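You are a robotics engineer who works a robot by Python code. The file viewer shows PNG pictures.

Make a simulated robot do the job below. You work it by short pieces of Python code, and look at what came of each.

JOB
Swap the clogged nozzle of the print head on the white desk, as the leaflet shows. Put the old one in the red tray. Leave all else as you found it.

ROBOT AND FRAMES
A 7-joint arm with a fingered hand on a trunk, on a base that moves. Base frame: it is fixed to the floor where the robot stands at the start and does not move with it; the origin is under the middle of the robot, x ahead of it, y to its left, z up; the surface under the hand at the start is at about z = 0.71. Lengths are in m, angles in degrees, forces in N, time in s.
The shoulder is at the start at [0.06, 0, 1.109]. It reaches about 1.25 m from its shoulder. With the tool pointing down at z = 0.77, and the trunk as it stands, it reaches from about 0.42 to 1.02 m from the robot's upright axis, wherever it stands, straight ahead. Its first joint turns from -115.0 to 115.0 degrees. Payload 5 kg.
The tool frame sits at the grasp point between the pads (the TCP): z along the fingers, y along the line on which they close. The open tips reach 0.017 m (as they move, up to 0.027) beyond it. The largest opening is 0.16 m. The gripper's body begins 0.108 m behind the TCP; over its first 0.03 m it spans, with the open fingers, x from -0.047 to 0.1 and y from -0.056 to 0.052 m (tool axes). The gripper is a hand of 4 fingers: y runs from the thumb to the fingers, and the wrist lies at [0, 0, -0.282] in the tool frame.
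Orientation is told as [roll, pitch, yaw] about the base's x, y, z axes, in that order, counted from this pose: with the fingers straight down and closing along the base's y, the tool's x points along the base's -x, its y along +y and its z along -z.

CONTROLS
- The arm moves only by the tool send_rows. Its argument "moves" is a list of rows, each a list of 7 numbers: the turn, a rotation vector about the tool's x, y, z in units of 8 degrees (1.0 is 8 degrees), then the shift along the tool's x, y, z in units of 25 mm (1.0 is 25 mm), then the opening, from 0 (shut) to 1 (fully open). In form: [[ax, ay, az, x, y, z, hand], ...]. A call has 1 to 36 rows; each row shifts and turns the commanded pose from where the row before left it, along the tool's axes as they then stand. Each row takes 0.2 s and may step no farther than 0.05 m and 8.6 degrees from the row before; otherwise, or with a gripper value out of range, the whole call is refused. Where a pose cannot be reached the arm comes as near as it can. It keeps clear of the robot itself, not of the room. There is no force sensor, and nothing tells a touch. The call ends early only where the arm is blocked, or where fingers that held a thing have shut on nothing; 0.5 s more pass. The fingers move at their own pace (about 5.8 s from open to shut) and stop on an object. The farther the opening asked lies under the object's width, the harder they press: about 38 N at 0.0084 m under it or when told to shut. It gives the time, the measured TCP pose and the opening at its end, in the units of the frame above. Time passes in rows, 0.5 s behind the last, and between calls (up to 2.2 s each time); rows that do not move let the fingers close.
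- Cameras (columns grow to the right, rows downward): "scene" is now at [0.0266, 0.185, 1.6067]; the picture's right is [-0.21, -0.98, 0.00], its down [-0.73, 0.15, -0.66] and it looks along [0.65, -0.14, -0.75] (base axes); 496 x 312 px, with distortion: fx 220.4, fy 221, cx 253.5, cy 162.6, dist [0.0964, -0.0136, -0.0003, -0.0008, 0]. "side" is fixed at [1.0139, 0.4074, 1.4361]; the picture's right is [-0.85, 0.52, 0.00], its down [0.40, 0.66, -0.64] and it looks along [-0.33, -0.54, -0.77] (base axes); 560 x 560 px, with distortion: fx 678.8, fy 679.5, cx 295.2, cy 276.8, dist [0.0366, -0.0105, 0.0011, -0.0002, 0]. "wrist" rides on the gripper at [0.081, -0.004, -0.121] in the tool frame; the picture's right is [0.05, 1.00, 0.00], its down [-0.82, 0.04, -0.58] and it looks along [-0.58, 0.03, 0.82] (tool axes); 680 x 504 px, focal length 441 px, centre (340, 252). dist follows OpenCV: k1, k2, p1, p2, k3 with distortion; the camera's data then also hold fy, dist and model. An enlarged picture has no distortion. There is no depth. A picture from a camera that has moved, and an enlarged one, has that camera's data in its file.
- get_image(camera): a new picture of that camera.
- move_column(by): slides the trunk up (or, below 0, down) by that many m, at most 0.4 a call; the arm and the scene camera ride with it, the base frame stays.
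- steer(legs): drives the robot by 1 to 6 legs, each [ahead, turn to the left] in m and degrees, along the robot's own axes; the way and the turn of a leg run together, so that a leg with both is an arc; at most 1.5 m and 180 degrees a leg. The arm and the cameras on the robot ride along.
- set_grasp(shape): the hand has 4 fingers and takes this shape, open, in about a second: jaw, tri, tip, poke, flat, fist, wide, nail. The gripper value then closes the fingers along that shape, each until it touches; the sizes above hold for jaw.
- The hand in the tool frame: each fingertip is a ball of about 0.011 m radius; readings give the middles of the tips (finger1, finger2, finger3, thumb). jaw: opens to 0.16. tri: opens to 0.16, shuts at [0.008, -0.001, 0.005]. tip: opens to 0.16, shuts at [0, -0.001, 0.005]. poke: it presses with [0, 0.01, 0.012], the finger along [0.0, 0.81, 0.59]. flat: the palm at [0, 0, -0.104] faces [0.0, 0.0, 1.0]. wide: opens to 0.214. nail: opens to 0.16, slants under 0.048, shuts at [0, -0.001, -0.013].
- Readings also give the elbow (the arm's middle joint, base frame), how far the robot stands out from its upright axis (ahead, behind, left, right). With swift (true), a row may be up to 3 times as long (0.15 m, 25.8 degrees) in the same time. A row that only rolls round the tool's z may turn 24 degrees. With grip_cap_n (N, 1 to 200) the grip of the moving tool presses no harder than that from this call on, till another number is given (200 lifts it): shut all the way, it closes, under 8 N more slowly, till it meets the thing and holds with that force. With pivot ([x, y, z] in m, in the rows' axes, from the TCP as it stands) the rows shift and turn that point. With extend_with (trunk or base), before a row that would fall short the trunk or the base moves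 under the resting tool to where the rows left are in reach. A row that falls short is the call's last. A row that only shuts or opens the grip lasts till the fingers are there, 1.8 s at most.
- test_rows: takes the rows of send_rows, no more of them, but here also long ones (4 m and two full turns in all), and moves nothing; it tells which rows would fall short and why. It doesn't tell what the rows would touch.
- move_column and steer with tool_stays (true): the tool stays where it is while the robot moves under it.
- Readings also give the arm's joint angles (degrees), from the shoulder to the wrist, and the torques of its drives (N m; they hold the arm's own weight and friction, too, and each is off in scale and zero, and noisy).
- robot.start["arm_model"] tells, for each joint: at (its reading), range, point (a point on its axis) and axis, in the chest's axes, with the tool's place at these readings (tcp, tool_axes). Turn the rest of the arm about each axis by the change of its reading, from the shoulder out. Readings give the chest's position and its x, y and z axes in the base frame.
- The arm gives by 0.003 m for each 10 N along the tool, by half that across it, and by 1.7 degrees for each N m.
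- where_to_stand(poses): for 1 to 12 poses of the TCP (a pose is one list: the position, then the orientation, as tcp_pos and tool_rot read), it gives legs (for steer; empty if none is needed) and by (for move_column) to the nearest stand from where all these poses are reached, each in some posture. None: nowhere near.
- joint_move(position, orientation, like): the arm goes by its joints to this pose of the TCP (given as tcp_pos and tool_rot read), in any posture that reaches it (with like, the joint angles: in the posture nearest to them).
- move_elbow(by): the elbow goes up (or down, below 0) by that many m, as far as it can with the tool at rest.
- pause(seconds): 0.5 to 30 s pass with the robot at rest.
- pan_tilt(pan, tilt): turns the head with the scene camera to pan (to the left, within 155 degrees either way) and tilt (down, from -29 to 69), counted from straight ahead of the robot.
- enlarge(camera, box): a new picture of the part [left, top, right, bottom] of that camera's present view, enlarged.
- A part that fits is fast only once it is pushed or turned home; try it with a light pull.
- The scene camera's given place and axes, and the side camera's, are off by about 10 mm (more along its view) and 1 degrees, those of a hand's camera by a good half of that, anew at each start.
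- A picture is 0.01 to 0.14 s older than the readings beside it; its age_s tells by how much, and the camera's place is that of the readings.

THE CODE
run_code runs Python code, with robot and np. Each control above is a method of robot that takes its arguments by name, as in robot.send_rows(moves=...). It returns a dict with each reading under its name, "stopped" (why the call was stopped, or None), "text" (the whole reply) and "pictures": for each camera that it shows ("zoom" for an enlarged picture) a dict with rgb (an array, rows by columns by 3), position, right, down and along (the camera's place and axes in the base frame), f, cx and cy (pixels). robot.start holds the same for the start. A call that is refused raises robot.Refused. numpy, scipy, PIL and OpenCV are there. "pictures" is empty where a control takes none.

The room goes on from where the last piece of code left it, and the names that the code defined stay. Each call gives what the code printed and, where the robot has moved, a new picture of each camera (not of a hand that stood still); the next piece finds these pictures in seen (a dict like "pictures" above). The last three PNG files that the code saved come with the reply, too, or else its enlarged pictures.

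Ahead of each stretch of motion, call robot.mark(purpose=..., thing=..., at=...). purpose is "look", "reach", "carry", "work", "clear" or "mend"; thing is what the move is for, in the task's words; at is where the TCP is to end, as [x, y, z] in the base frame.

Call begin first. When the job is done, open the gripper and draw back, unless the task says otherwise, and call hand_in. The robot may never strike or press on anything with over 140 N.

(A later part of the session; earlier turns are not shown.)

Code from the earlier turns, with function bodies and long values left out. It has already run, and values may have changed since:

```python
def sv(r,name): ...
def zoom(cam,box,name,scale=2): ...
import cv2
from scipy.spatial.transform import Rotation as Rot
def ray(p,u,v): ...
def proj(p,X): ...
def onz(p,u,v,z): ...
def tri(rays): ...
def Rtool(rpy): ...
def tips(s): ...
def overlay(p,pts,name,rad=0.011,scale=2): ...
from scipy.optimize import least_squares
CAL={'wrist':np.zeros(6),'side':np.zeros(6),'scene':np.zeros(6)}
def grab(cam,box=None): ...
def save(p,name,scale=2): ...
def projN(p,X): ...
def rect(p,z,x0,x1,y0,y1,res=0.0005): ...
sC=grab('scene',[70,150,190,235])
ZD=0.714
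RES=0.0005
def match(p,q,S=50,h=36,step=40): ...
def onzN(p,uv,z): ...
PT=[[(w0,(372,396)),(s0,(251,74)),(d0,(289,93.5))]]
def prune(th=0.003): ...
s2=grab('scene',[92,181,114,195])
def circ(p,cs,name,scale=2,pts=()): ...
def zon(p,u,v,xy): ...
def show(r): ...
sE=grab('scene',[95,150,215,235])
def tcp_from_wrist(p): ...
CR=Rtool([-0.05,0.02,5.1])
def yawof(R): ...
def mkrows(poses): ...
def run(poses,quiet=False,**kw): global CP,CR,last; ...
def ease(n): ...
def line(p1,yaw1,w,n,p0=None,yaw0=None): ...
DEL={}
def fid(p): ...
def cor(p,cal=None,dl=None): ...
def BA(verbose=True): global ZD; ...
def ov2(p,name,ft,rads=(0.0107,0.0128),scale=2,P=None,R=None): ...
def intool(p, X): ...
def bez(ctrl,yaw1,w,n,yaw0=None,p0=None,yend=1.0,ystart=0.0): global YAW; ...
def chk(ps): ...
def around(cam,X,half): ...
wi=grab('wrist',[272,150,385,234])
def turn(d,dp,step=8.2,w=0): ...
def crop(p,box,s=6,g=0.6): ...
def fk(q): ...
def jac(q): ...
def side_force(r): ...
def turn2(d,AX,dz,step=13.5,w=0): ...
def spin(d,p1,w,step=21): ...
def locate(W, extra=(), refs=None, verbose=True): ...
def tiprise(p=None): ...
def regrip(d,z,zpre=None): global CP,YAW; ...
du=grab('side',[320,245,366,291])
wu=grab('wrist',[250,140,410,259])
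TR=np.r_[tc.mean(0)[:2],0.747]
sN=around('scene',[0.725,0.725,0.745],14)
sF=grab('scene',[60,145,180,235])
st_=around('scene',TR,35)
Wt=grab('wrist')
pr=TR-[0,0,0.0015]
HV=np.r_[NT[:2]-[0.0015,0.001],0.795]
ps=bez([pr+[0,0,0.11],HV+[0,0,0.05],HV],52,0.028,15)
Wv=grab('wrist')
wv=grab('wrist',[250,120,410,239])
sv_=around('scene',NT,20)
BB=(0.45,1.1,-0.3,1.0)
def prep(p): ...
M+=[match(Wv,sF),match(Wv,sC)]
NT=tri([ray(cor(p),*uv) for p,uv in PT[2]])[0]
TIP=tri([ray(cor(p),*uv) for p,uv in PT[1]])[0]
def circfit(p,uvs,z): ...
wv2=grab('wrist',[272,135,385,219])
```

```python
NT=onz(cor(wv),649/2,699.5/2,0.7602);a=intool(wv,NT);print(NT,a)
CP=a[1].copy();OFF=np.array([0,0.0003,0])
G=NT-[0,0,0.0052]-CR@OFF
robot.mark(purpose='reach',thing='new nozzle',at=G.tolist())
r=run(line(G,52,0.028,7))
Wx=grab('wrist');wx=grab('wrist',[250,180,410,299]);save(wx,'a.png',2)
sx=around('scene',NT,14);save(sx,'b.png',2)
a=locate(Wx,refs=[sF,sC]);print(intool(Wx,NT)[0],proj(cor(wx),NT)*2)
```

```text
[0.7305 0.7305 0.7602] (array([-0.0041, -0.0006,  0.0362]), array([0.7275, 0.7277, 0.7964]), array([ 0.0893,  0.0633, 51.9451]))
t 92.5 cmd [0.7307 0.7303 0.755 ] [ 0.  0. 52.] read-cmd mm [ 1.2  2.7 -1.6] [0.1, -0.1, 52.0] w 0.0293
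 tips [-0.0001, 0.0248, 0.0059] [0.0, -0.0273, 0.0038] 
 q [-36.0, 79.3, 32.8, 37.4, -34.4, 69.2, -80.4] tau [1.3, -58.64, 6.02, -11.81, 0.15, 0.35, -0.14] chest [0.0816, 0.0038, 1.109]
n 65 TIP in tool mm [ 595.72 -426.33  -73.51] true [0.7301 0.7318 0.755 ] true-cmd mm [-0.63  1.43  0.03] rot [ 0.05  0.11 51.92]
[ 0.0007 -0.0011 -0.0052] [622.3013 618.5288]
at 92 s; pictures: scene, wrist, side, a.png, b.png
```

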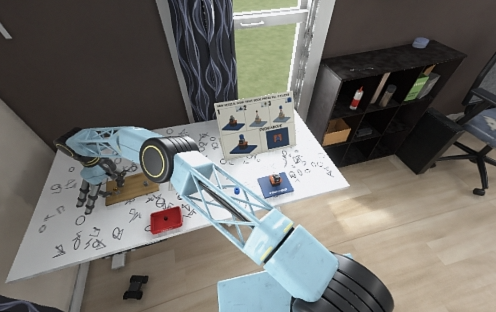

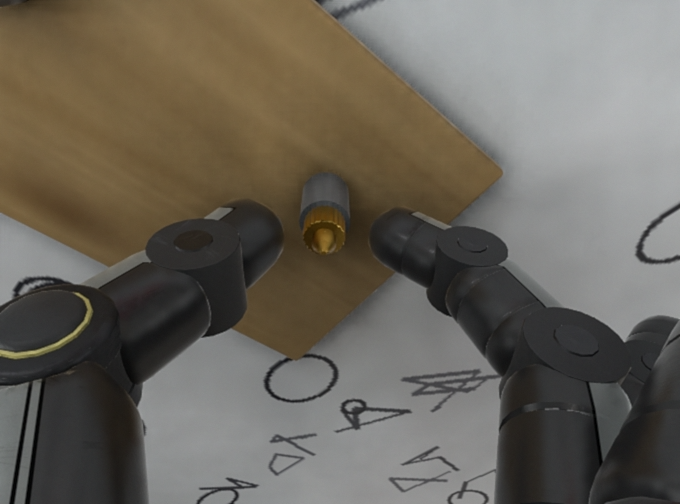

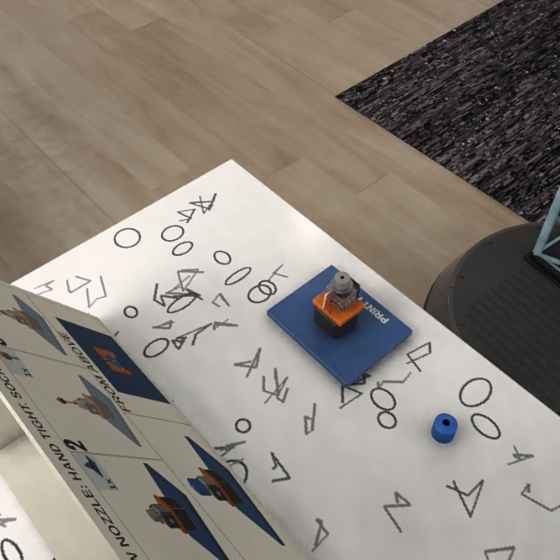

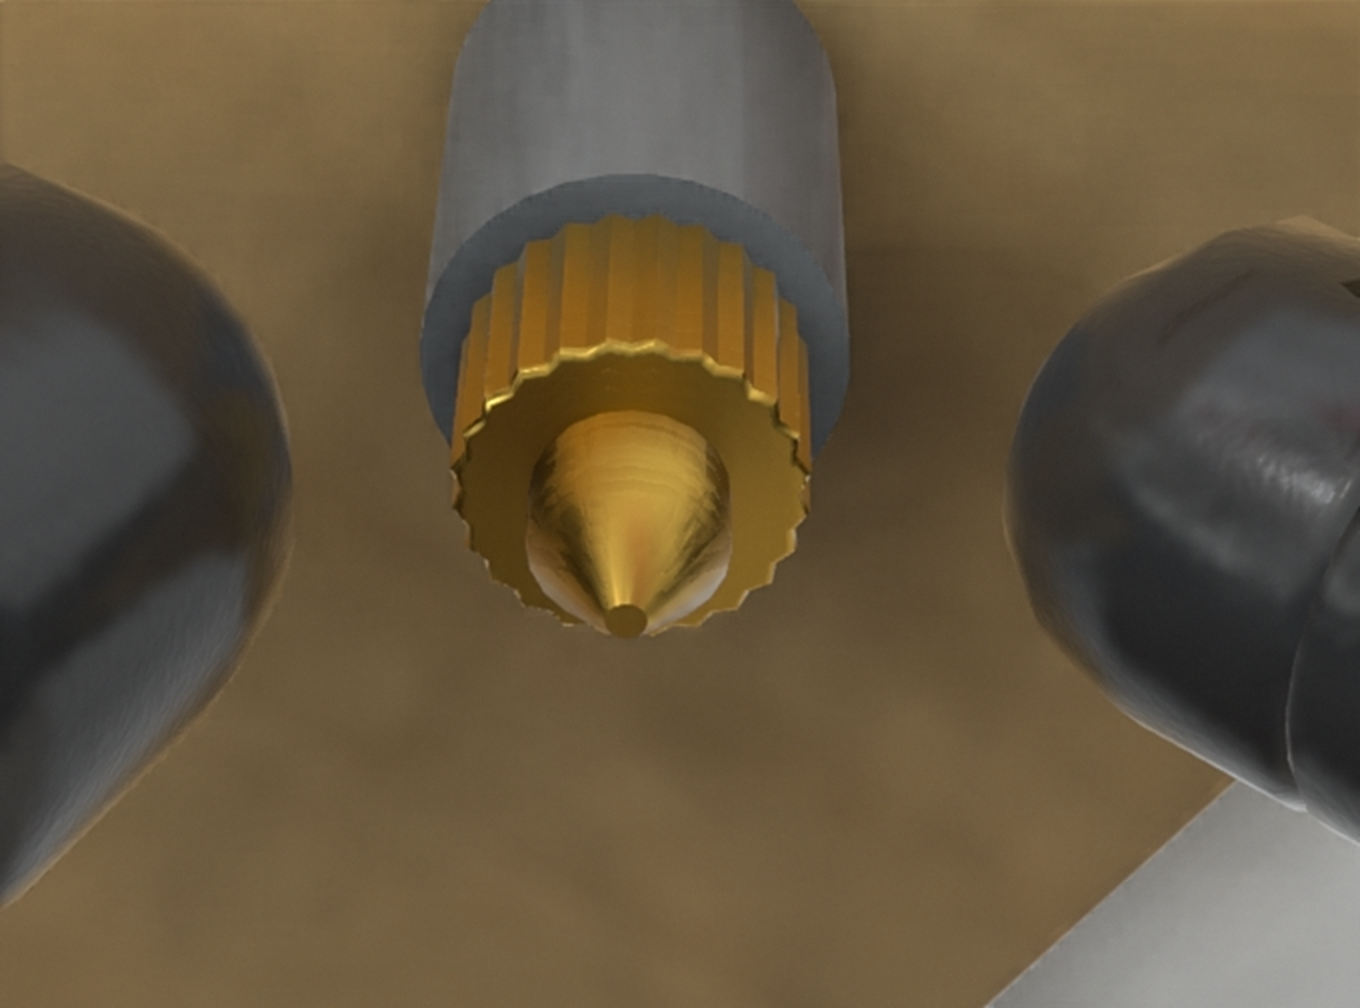

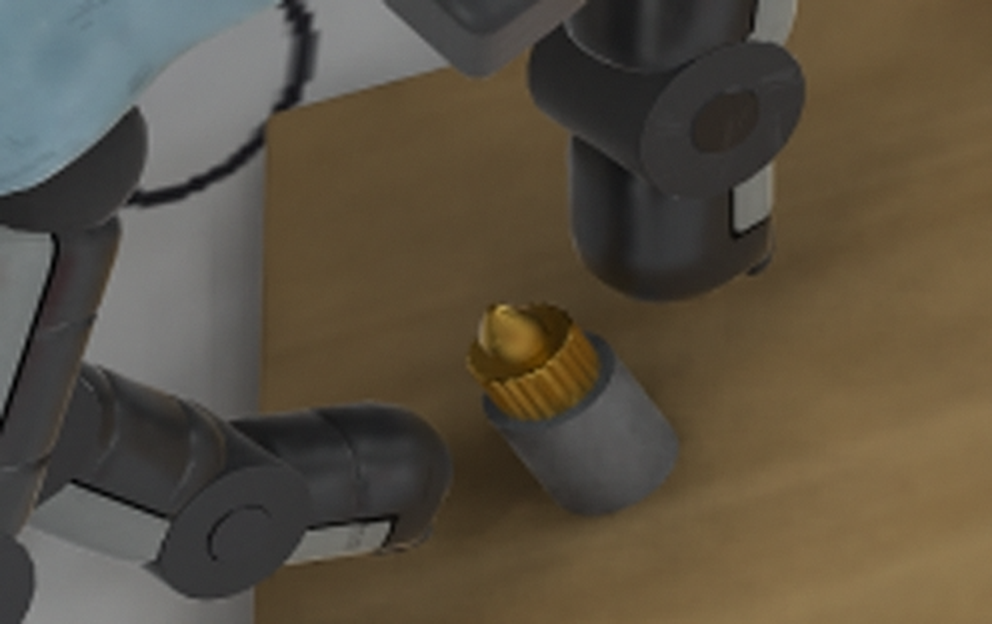

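```python
CP=a[1].copy()
G=CP+CR@np.array([0.0005,-0.0011,0.0])
r=run([(G,CR,0.022),(G,CR,0)],grip_cap_n=16);print(side_force(r))
wy=grab('wrist',[250,180,410,299]);save(wy,'a.png',1)
a=locate(grab('wrist'),refs=[sF,sC])
robot.mark(purpose='carry',thing='new nozzle: to the print head',at=[0.6984,0,0.845])
p0=CP.copy()
if 0.008<r['width']<0.015:
    r=run([(p0+[0,0,z],CR,0) for z in (0.0015,0.004,0.008,0.013,0.019,0.026,0.034)])
wz=grab('wrist',[250,150,410,269]);save(wz,'b.png',2)
sz=around('scene',NT+[0,0,0.01],18);save(sz,'c.png',2)
```

```text
t 94.3 cmd [0.7306 0.7307 0.755 ] [ 0.  0. 52.] read-cmd mm [ 1.3  0.7 -0.6] [0.1, -0.1, 52.0] w 0.0118
 tips [0.0006, 0.0154, 0.0059] [0.0005, -0.0161, 0.0037] 
 q [-35.9, 79.2, 32.8, 37.5, -34.4, 69.1, -80.5] tau [1.44, -57.73, 6.26, -12.8, 0.16, 0.28, -0.22] chest [0.0815, 0.0039, 1.1089]
[-0.3153  0.3199]
n 63 TIP in tool mm [ 595.83 -425.35  -73.26] true [0.7309 0.7312 0.7554] true-cmd mm [0.29 0.51 0.42] rot [ 0.04  0.09 51.92]
t 96.2 cmd [0.7306 0.7307 0.789 ] [ 0.  0. 52.] read-cmd mm [ 2.  -0.1 -0.6] [0.1, -0.1, 52.0] w 0.0113
 tips [0.0006, 0.0154, 0.0059] [0.0005, -0.0161, 0.0037] 
 q [-35.4, 76.5, 32.9, 39.0, -33.8, 70.5, -80.3] tau [1.23, -57.76, 7.27, -11.91, 0.08, 0.35, -0.3] chest [0.0816, 0.004, 1.1089]
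at 96 s; pictures: scene, wrist, side, a.png, b.png, c.png
```

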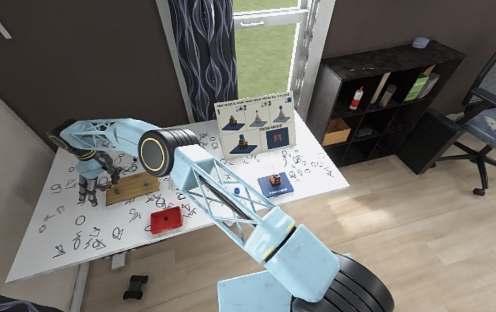

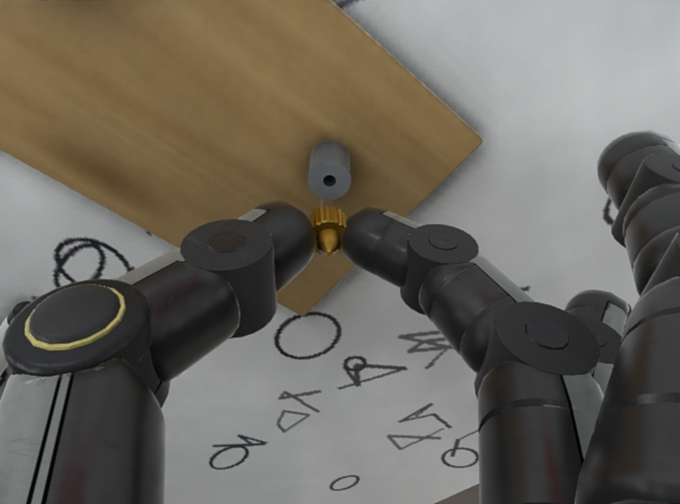

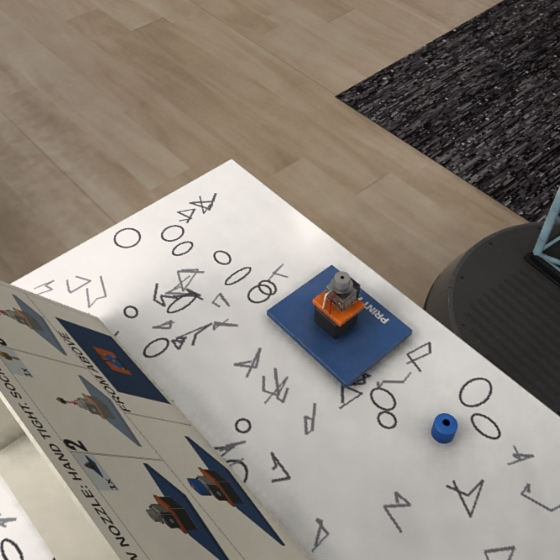

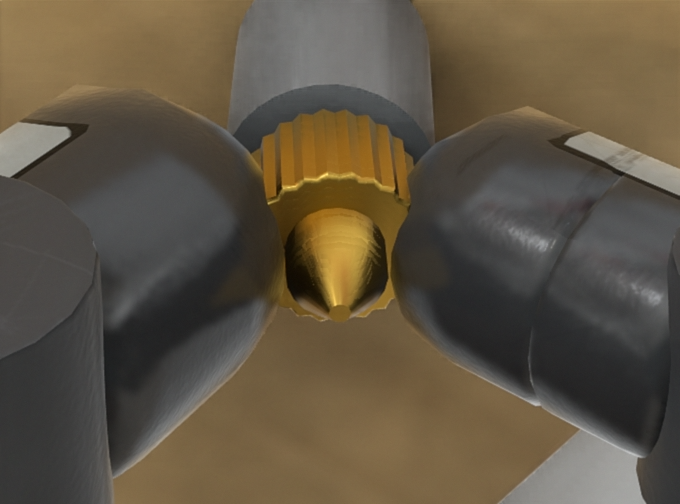

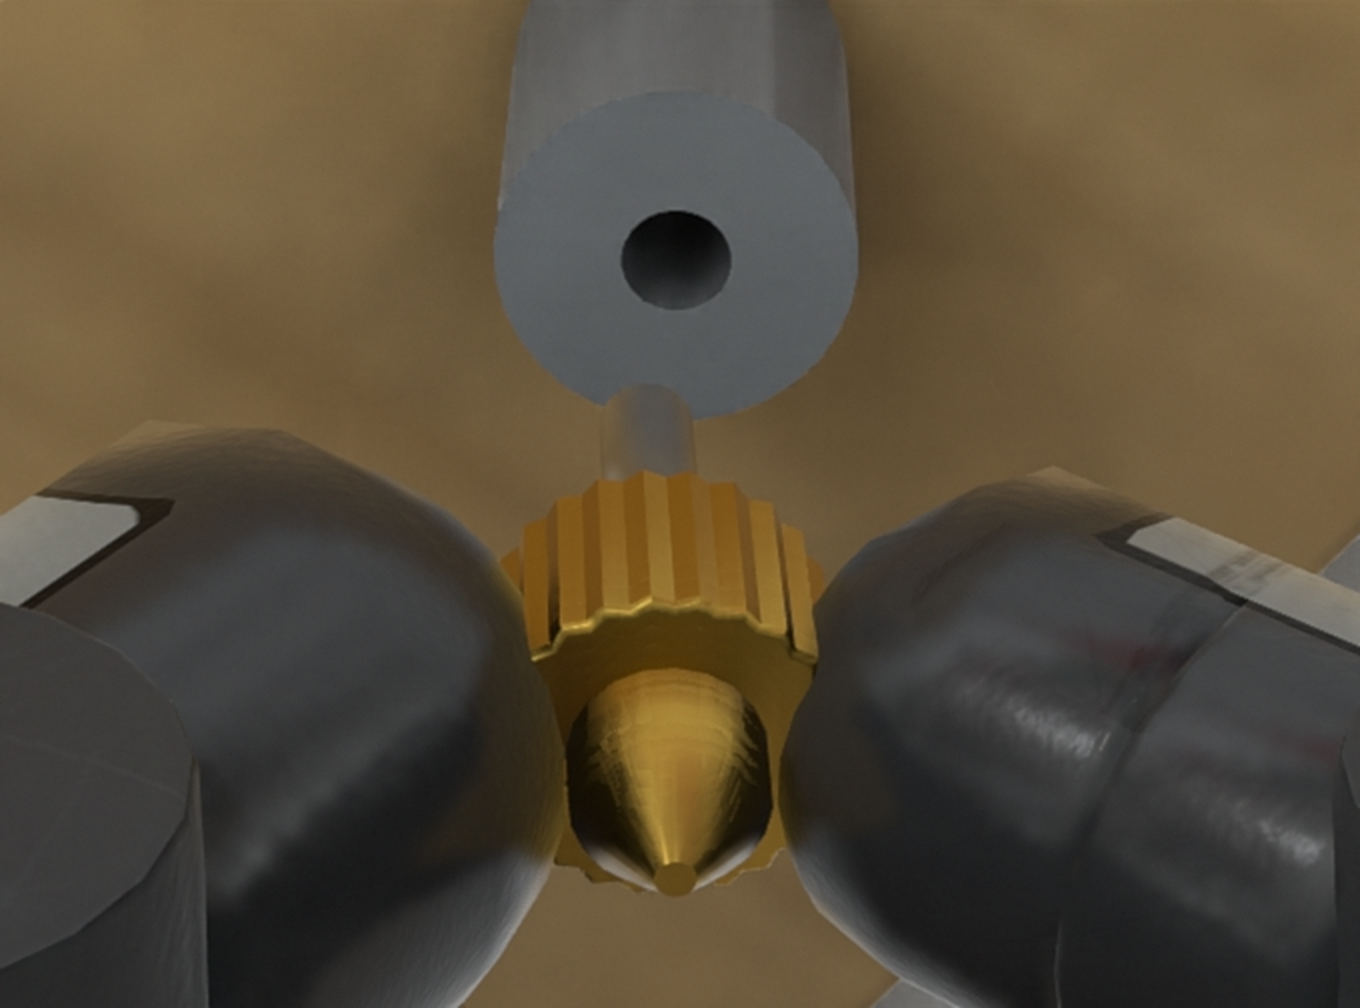

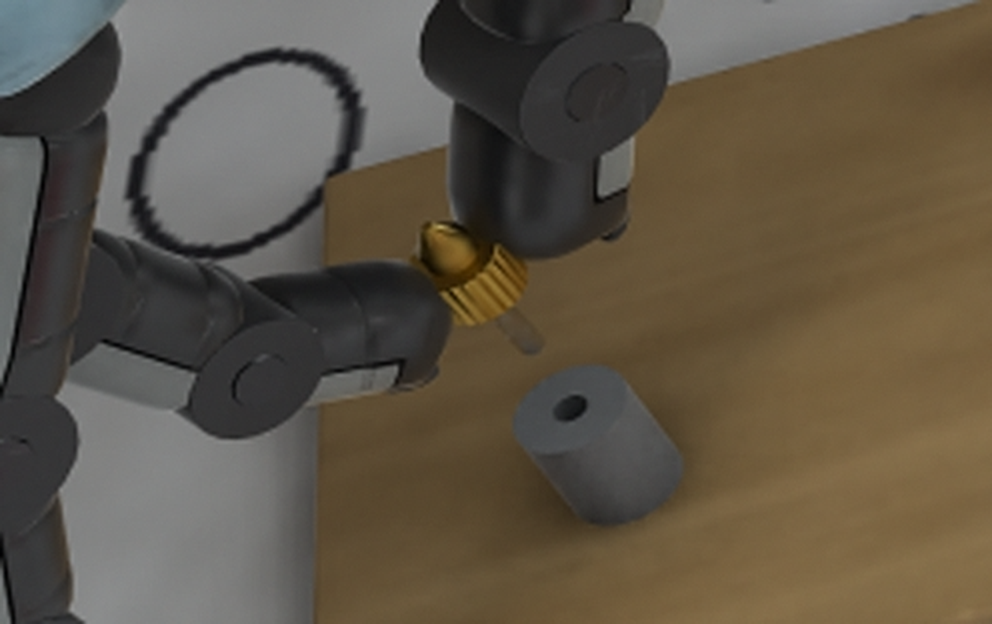

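```python
def toolray(p,u,v):
    P,R=tcp_from_wrist(p);o,d=ray(cor(p,None,{}),u,v);return R.T@(o-P),R.T@d
def onx(p,u,v,x=0):
    o,d=toolray(p,u,v);return o+d*(x-o[0])/d[0]
ntl=onx(wz,675/2,879/2);nbl=onx(wz,647/2,423/2);print(ntl,nbl,np.linalg.norm(ntl-nbl))
print('old',onx(wu,697/2,985/2),onx(wu,680/2,525/2))
def align(ax):
    # tool-frame rotation that puts the held axis on the nominal tool z
    ax=ax/np.linalg.norm(ax);v=np.cross(ax,[0,0,1.]);return Rot.from_rotvec(v/np.linalg.norm(v)*np.arcsin(np.linalg.norm(v)))
TL=align(nbl-ntl);print(np.degrees(TL.as_rotvec()))
Y1=68
Rf=Rtool([0,0,Y1])@TL.as_matrix()
HOLE=zon(du,542.5/2,788.5/2,TIP[:2])
Pf=HOLE+[0,0,0.008]-Rf@nbl
ps=bez([[0.728,0.70,0.90],[0.70,0.03,0.93],Pf],Y1,0,33,yend=0.85)
ps=[(p,R@Rot.from_rotvec(TL.as_rotvec()*min(1,(i+1)/28)).as_matrix(),w) for i,(p,R,w) in enumerate(ps)]
chk(ps);print(np.array([p for p,_,_ in ps[-10:]]))
robot.mark(purpose='carry',thing='new nozzle: to the print head',at=Pf.tolist())
r=run(ps);YAW=Y1
```

```text
[ 0.      0.0009 -0.0045] [ 0.     -0.0007  0.031 ] 0.03553242203462683
old [ 0.      0.0018 -0.0058] [0.     0.0008 0.0295]
[-2.6579 -0.      0.    ]
rows 33 max turn 0.5782546932029267 max step 50.10986588880597
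every row is in reach
fingertips at the last pose, as now bent (base frame): [[0.601, 0.008, 0.849], [0.685, 0.006, 0.844], [0.615, 0.067, 0.852], [0.714, -0.006, 0.846]]
[[ 0.7015  0.066   0.8815]
 [ 0.7007  0.0455  0.8766]
 [ 0.7     0.0299  0.8716]
 [ 0.6995  0.0184  0.8666]
 [ 0.6992  0.0105  0.862 ]
 [ 0.699   0.0054  0.8578]
 [ 0.6989  0.0024  0.8543]
 [ 0.6988  0.0007  0.8517]
 [ 0.6988 -0.      0.8501]
 [ 0.6988 -0.0003  0.8496]]
Traceback (most recent call last):
  File "code50", line 19, in <module>
    r=run(ps);YAW=Y1
  File "code12", line 20, in run
    r=robot.send_rows(moves=mkrows(ch),**kw);last=r
Refused: row 17 steps farther than a row can; nothing moved
at 96 s; pictures: scene, wrist, side
```

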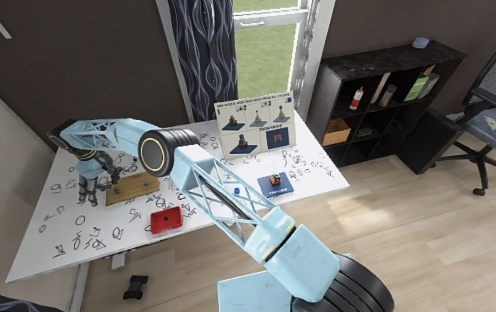

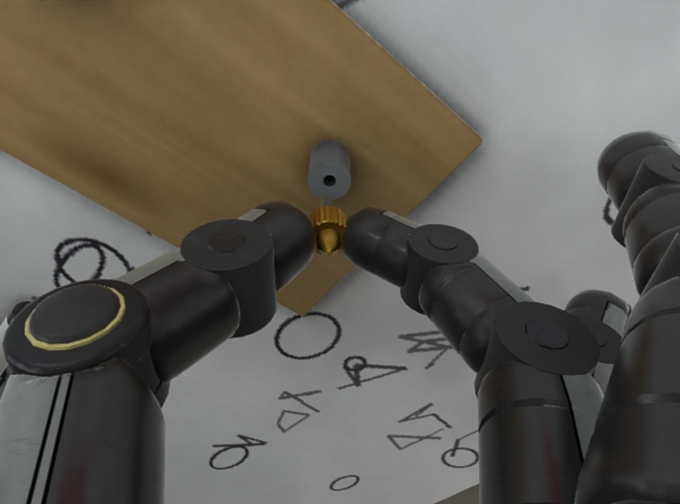

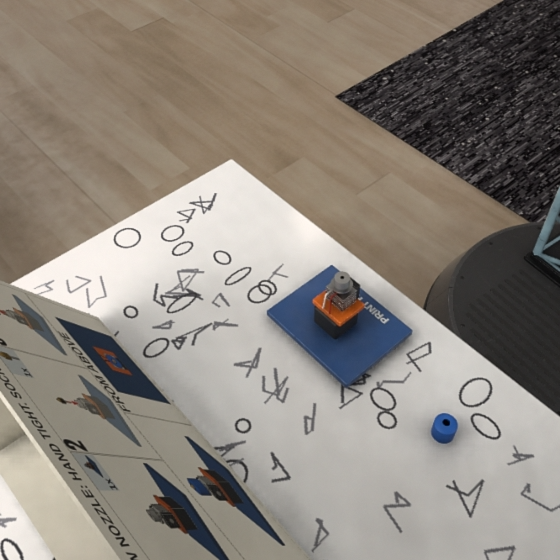

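```python
W1=grab('wrist');a=locate(W1)
d1_=grab('side',[321,250,363,292]);save(d1_,'a.png',2)
w1_=grab('wrist',[268,172,392,264]);save(w1_,'b.png',2)
print(proj(cor(w1_),HOLE)*2,proj(cor(d1_),HOLE)*2)
```

```text
n 30 TIP in tool mm [ 594.78 -424.88  -40.12] true [0.7313 0.7301 0.789 ] true-cmd mm [ 0.65 -0.57 -0.03] rot [ 0.03  0.05 51.87]
[ 9196.6538 10929.2521] [566.6653 730.8576]
at 96 s; pictures: a.png, b.png
```

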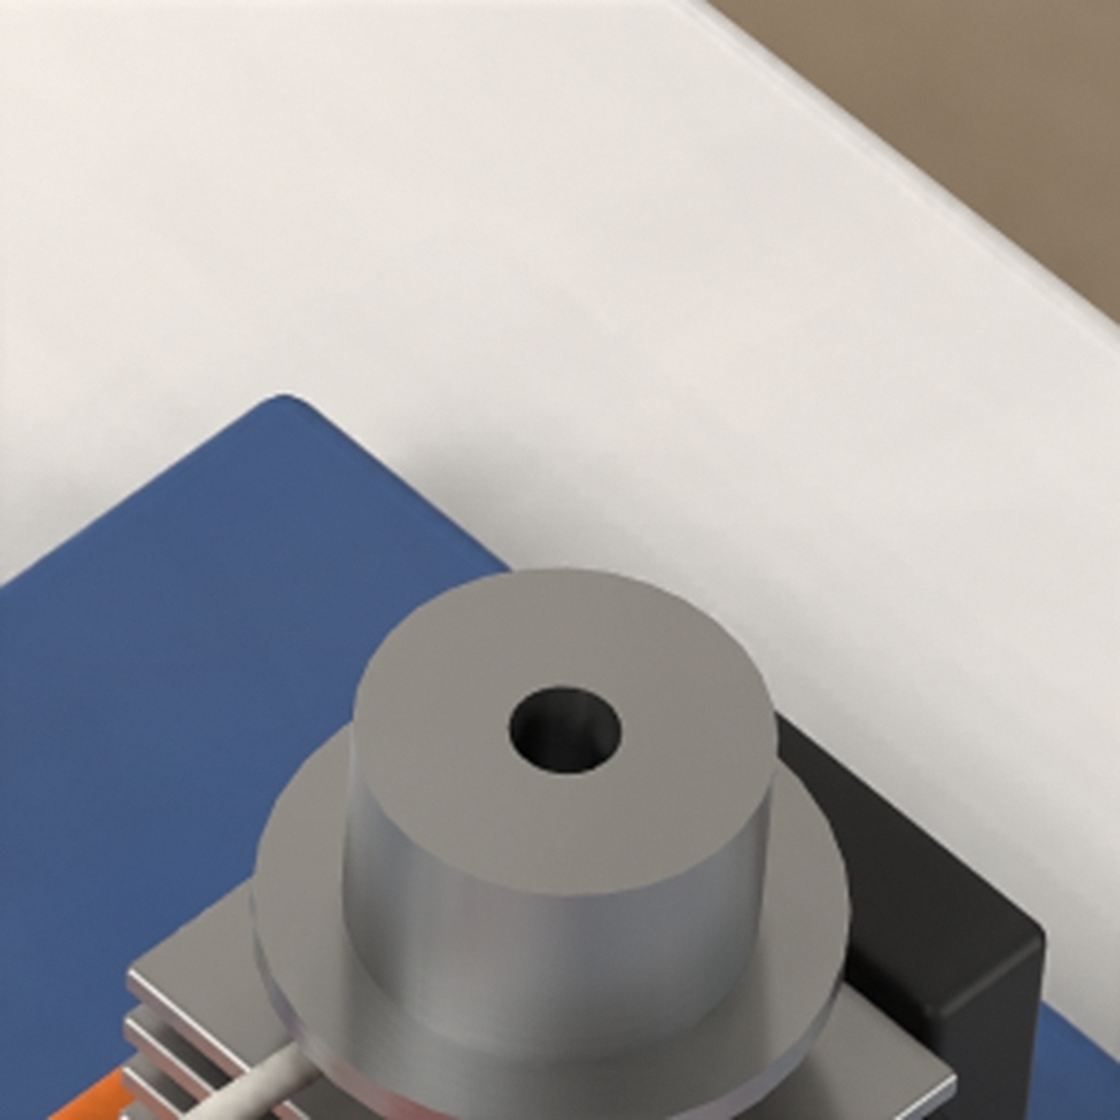

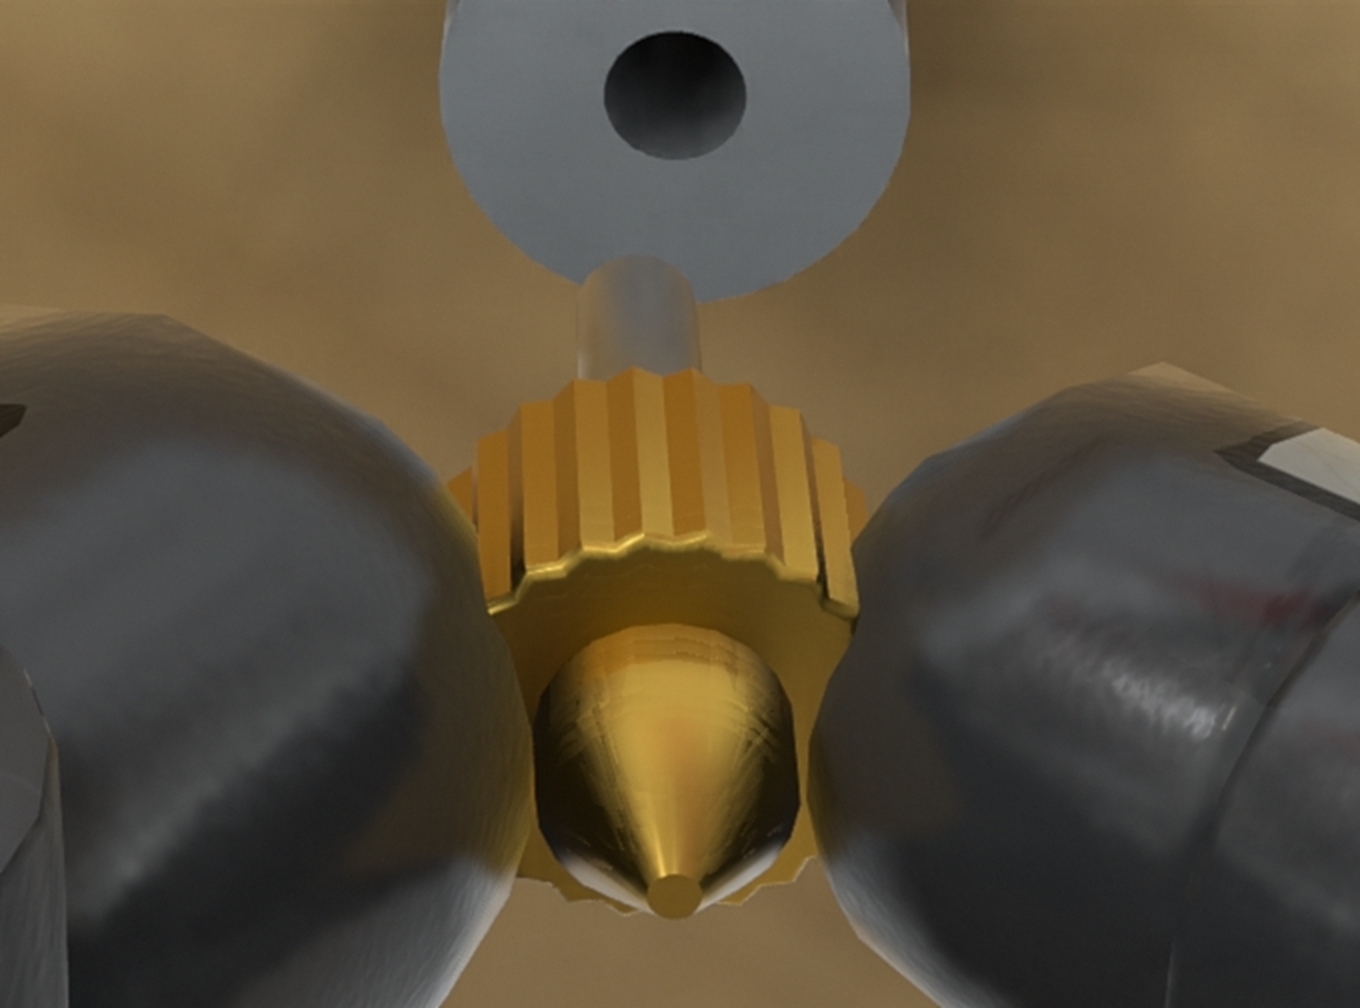

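```python
dh=d1_
ps=bez([[0.728,0.70,0.90],[0.70,0.03,0.93],Pf],Y1,0,35,yend=0.85)
ps=[(p,R@Rot.from_rotvec(TL.as_rotvec()*min(1,(i+1)/28)).as_matrix(),w) for i,(p,R,w) in enumerate(ps)]
chk(ps)
robot.mark(purpose='carry',thing='new nozzle: to the print head',at=Pf.tolist())
r=run(ps);YAW=Y1
W1=grab('wrist');a=locate(W1)
d1_=grab('side',[321,250,363,292]);save(d1_,'a.png',2)
w1_=grab('wrist',[268,172,392,264]);save(w1_,'b.png',2)
print(proj(cor(w1_),HOLE)*2,proj(cor(d1_),HOLE)*2)
```

```text
rows 35 max turn 0.5461282454864135 max step 47.25203047036845
every row is in reach
fingertips at the last pose, as now bent (base frame): [[0.601, 0.007, 0.849], [0.686, 0.005, 0.844], [0.616, 0.066, 0.852], [0.714, -0.006, 0.845]]
t 103.3 cmd [ 0.6988 -0.0003  0.8496] [ 2.7 -0.  68. ] read-cmd mm [ 1.4 -1.1 -1.3] [2.6, 0.0, 67.7] w 0.0113
 tips [0.0006, 0.0154, 0.0059] [0.0005, -0.0161, 0.0037] 
 q [38.5, 39.2, 39.8, 117.7, -37.9, 39.2, -126.1] tau [0.67, -34.82, 7.71, -8.27, 0.04, 0.42, -0.17] chest [0.0816, 0.0033, 1.109]
n 108 TIP in tool mm [-0.9  -0.16 20.67] true [ 0.6986 -0.0012  0.85  ] true-cmd mm [-0.18 -0.94  0.46] rot [ 2.43  0.06 67.6 ]
[639.1055 217.1648] [566.6653 730.8576]
at 103 s; pictures: scene, wrist, side, a.png, b.png
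```

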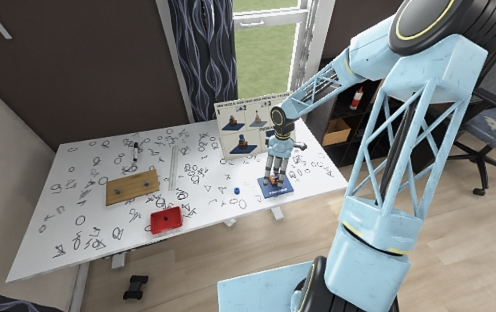

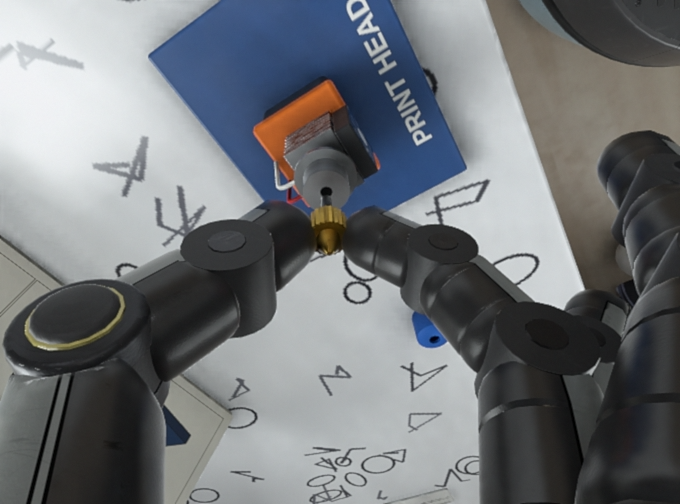

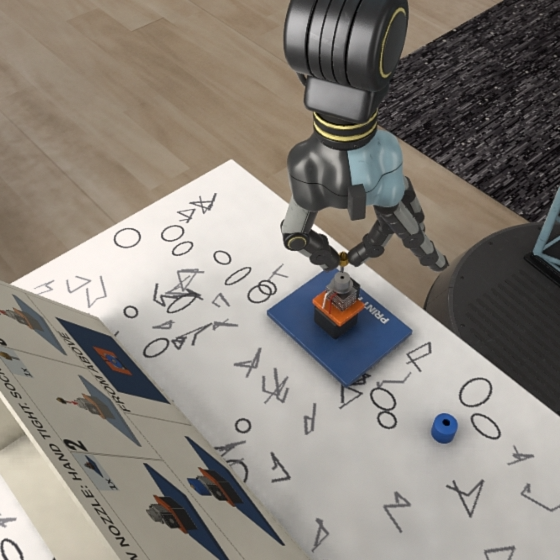

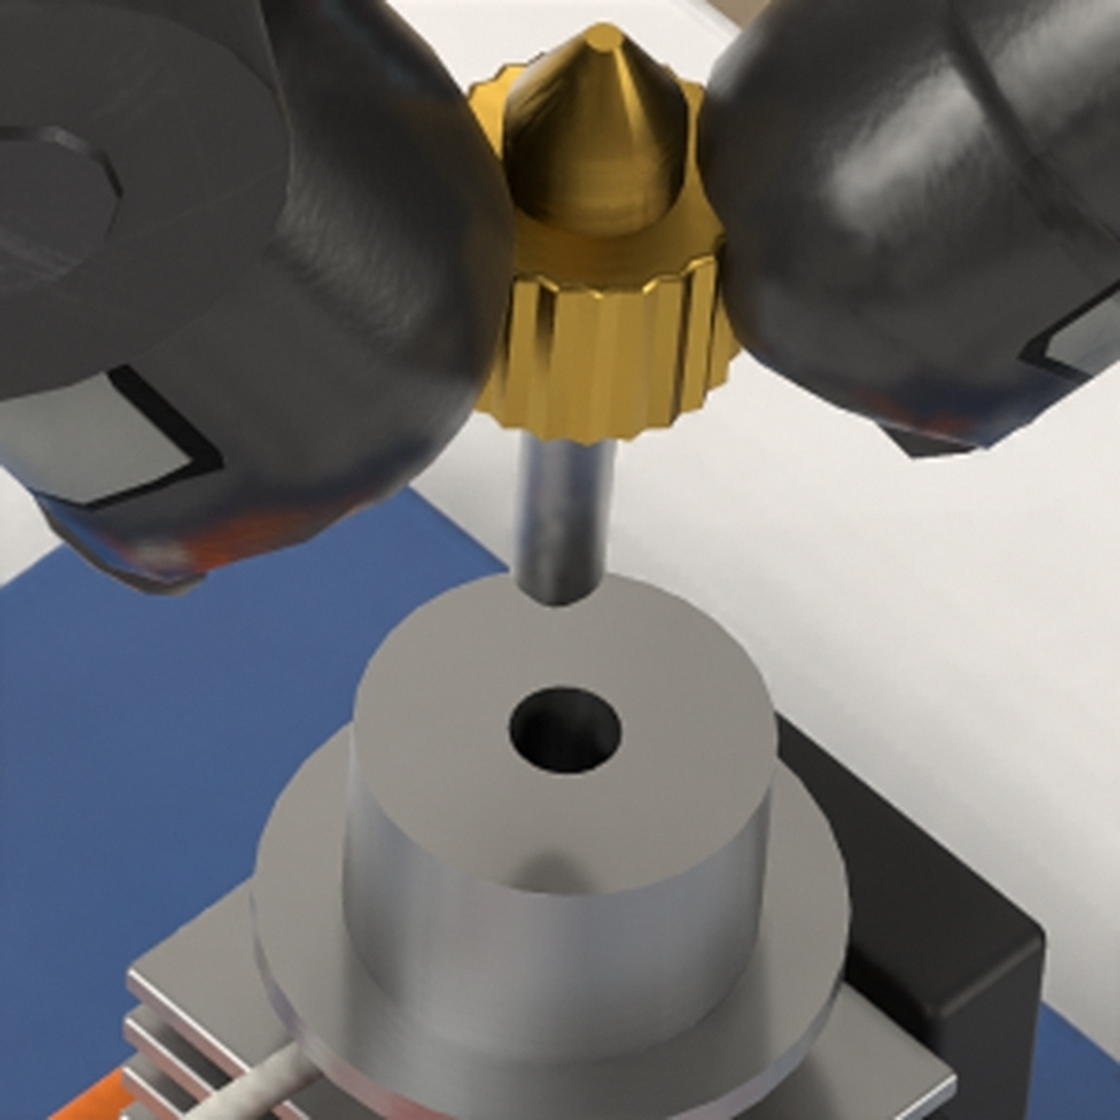

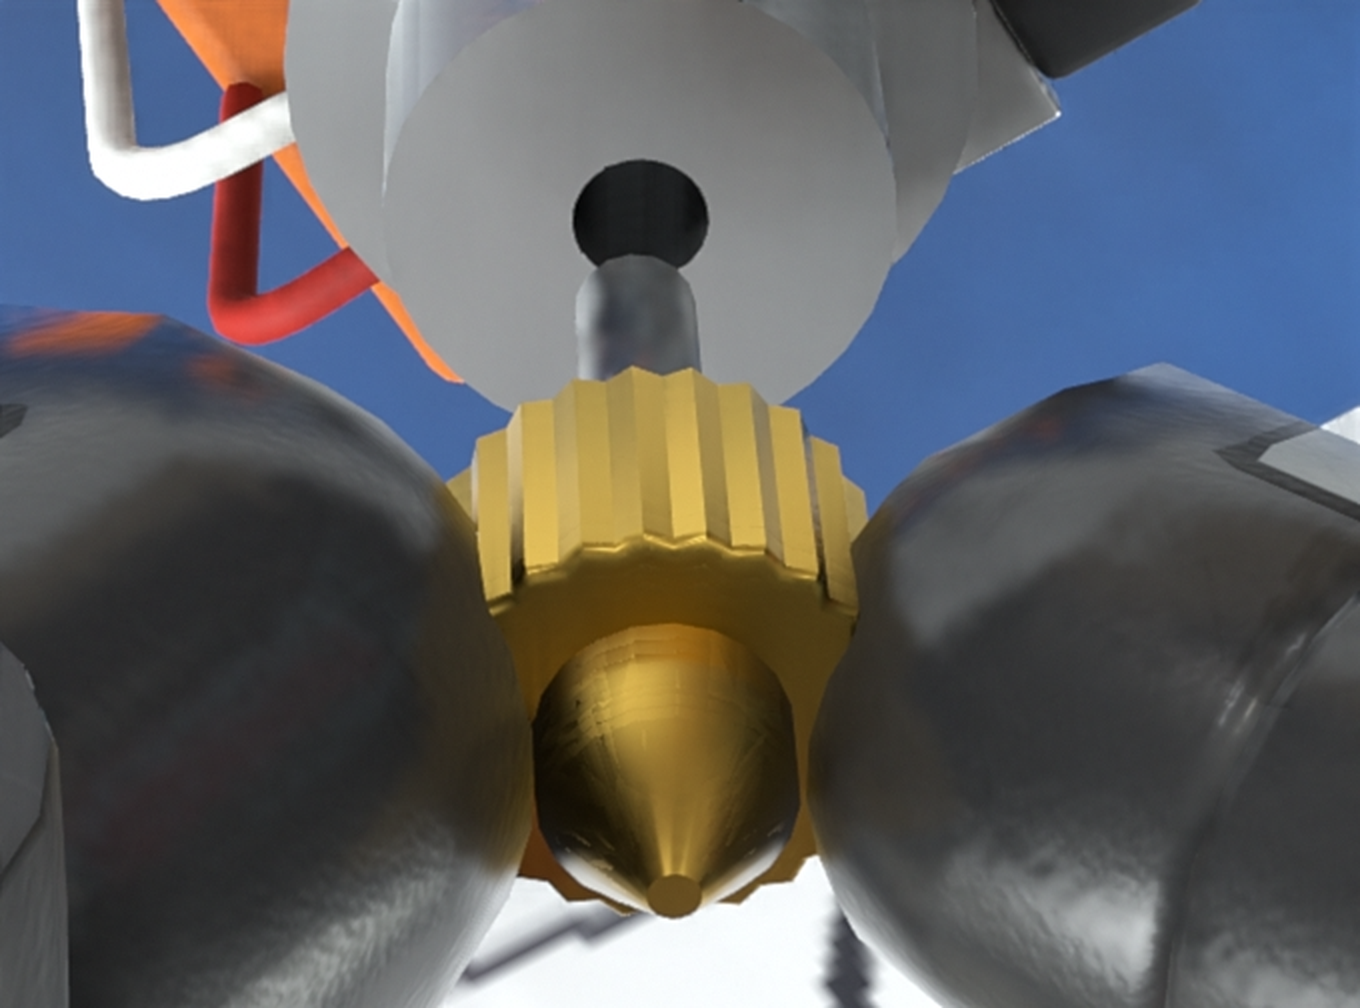

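```python
HOLE=zon(dh,566/2,730/2,TIP[:2])
a=locate(W1,[(w1_,HOLE,(641/2,218.5/2))]*3)
nt,e=tri([ray(cor(d1_),603/2,37/2),ray(cor(w1_),674.5/2,896/2)]);print((nt-HOLE)*1e3,e,intool(W1,nt)[0])
nb,e=tri([ray(cor(d1_),557/2,572/2),ray(cor(w1_),636/2,306.5/2)]);print((nb-HOLE)*1e3,e,intool(W1,nb)[0],np.linalg.norm(nt-nb))
CP=a[1].copy();ntl=intool(W1,nt)[0];nbl=intool(W1,nb)[0]
d=HOLE+[0,0,0.002]-nb;print(d)
p0=CP.copy()
ps=[(p0+d*np.array([s,s,t]),CR,0) for s,t in ((0.5,0.25),(1,0.6),(1,0.85),(1,1))]
r=run(ps)
W2=grab('wrist');a=locate(W2)
d2_=grab('side',[321,250,363,292]);save(d2_,'a.png',2)
w2_=grab('wrist',[268,172,392,264]);save(w2_,'b.png',2)
print(proj(cor(w2_),HOLE)*2,proj(cor(d2_),HOLE+[0,0,0.002])*2)
```

```text
n 110 TIP in tool mm [-0.9  -0.07 20.62] true [ 0.6987 -0.0012  0.85  ] true-cmd mm [-0.09 -0.99  0.41] rot [ 2.44  0.05 67.61]
[-0.331  -1.7423 44.9706] [np.float64(9.87807867317945e-05), np.float64(9.87807867316756e-05)] [ 0.0008  0.0009 -0.0055]
[-0.0912 -1.609   9.3646] [np.float64(7.439259318913853e-05), np.float64(7.439259318894892e-05)] [ 0.0006 -0.0008  0.03  ] 0.03560703197923637
[ 0.0001  0.0016 -0.0074]
t 104.3 cmd [0.6988 0.0004 0.8426] [ 2.7 -0.  68. ] read-cmd mm [-0.1  1.2  0.1] [2.6, 0.0, 67.7] w 0.0113
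 tips [0.0006, 0.0154, 0.0059] [0.0005, -0.0161, 0.0037] 
 q [37.8, 39.7, 39.2, 117.8, -38.5, 38.6, -125.4] tau [0.61, -34.83, 7.82, -7.31, 0.04, 0.39, -0.12] chest [0.0816, 0.0035, 1.109]
n 107 TIP in tool mm [ 1.12 -1.58 13.81] true [0.6978 0.0013 0.8432] true-cmd mm [-0.98  0.96  0.62] rot [ 2.44  0.09 67.58]
[596.7672 257.8914] [568.3718 701.6685]
at 104 s; pictures: scene, wrist, side, a.png, b.png
```

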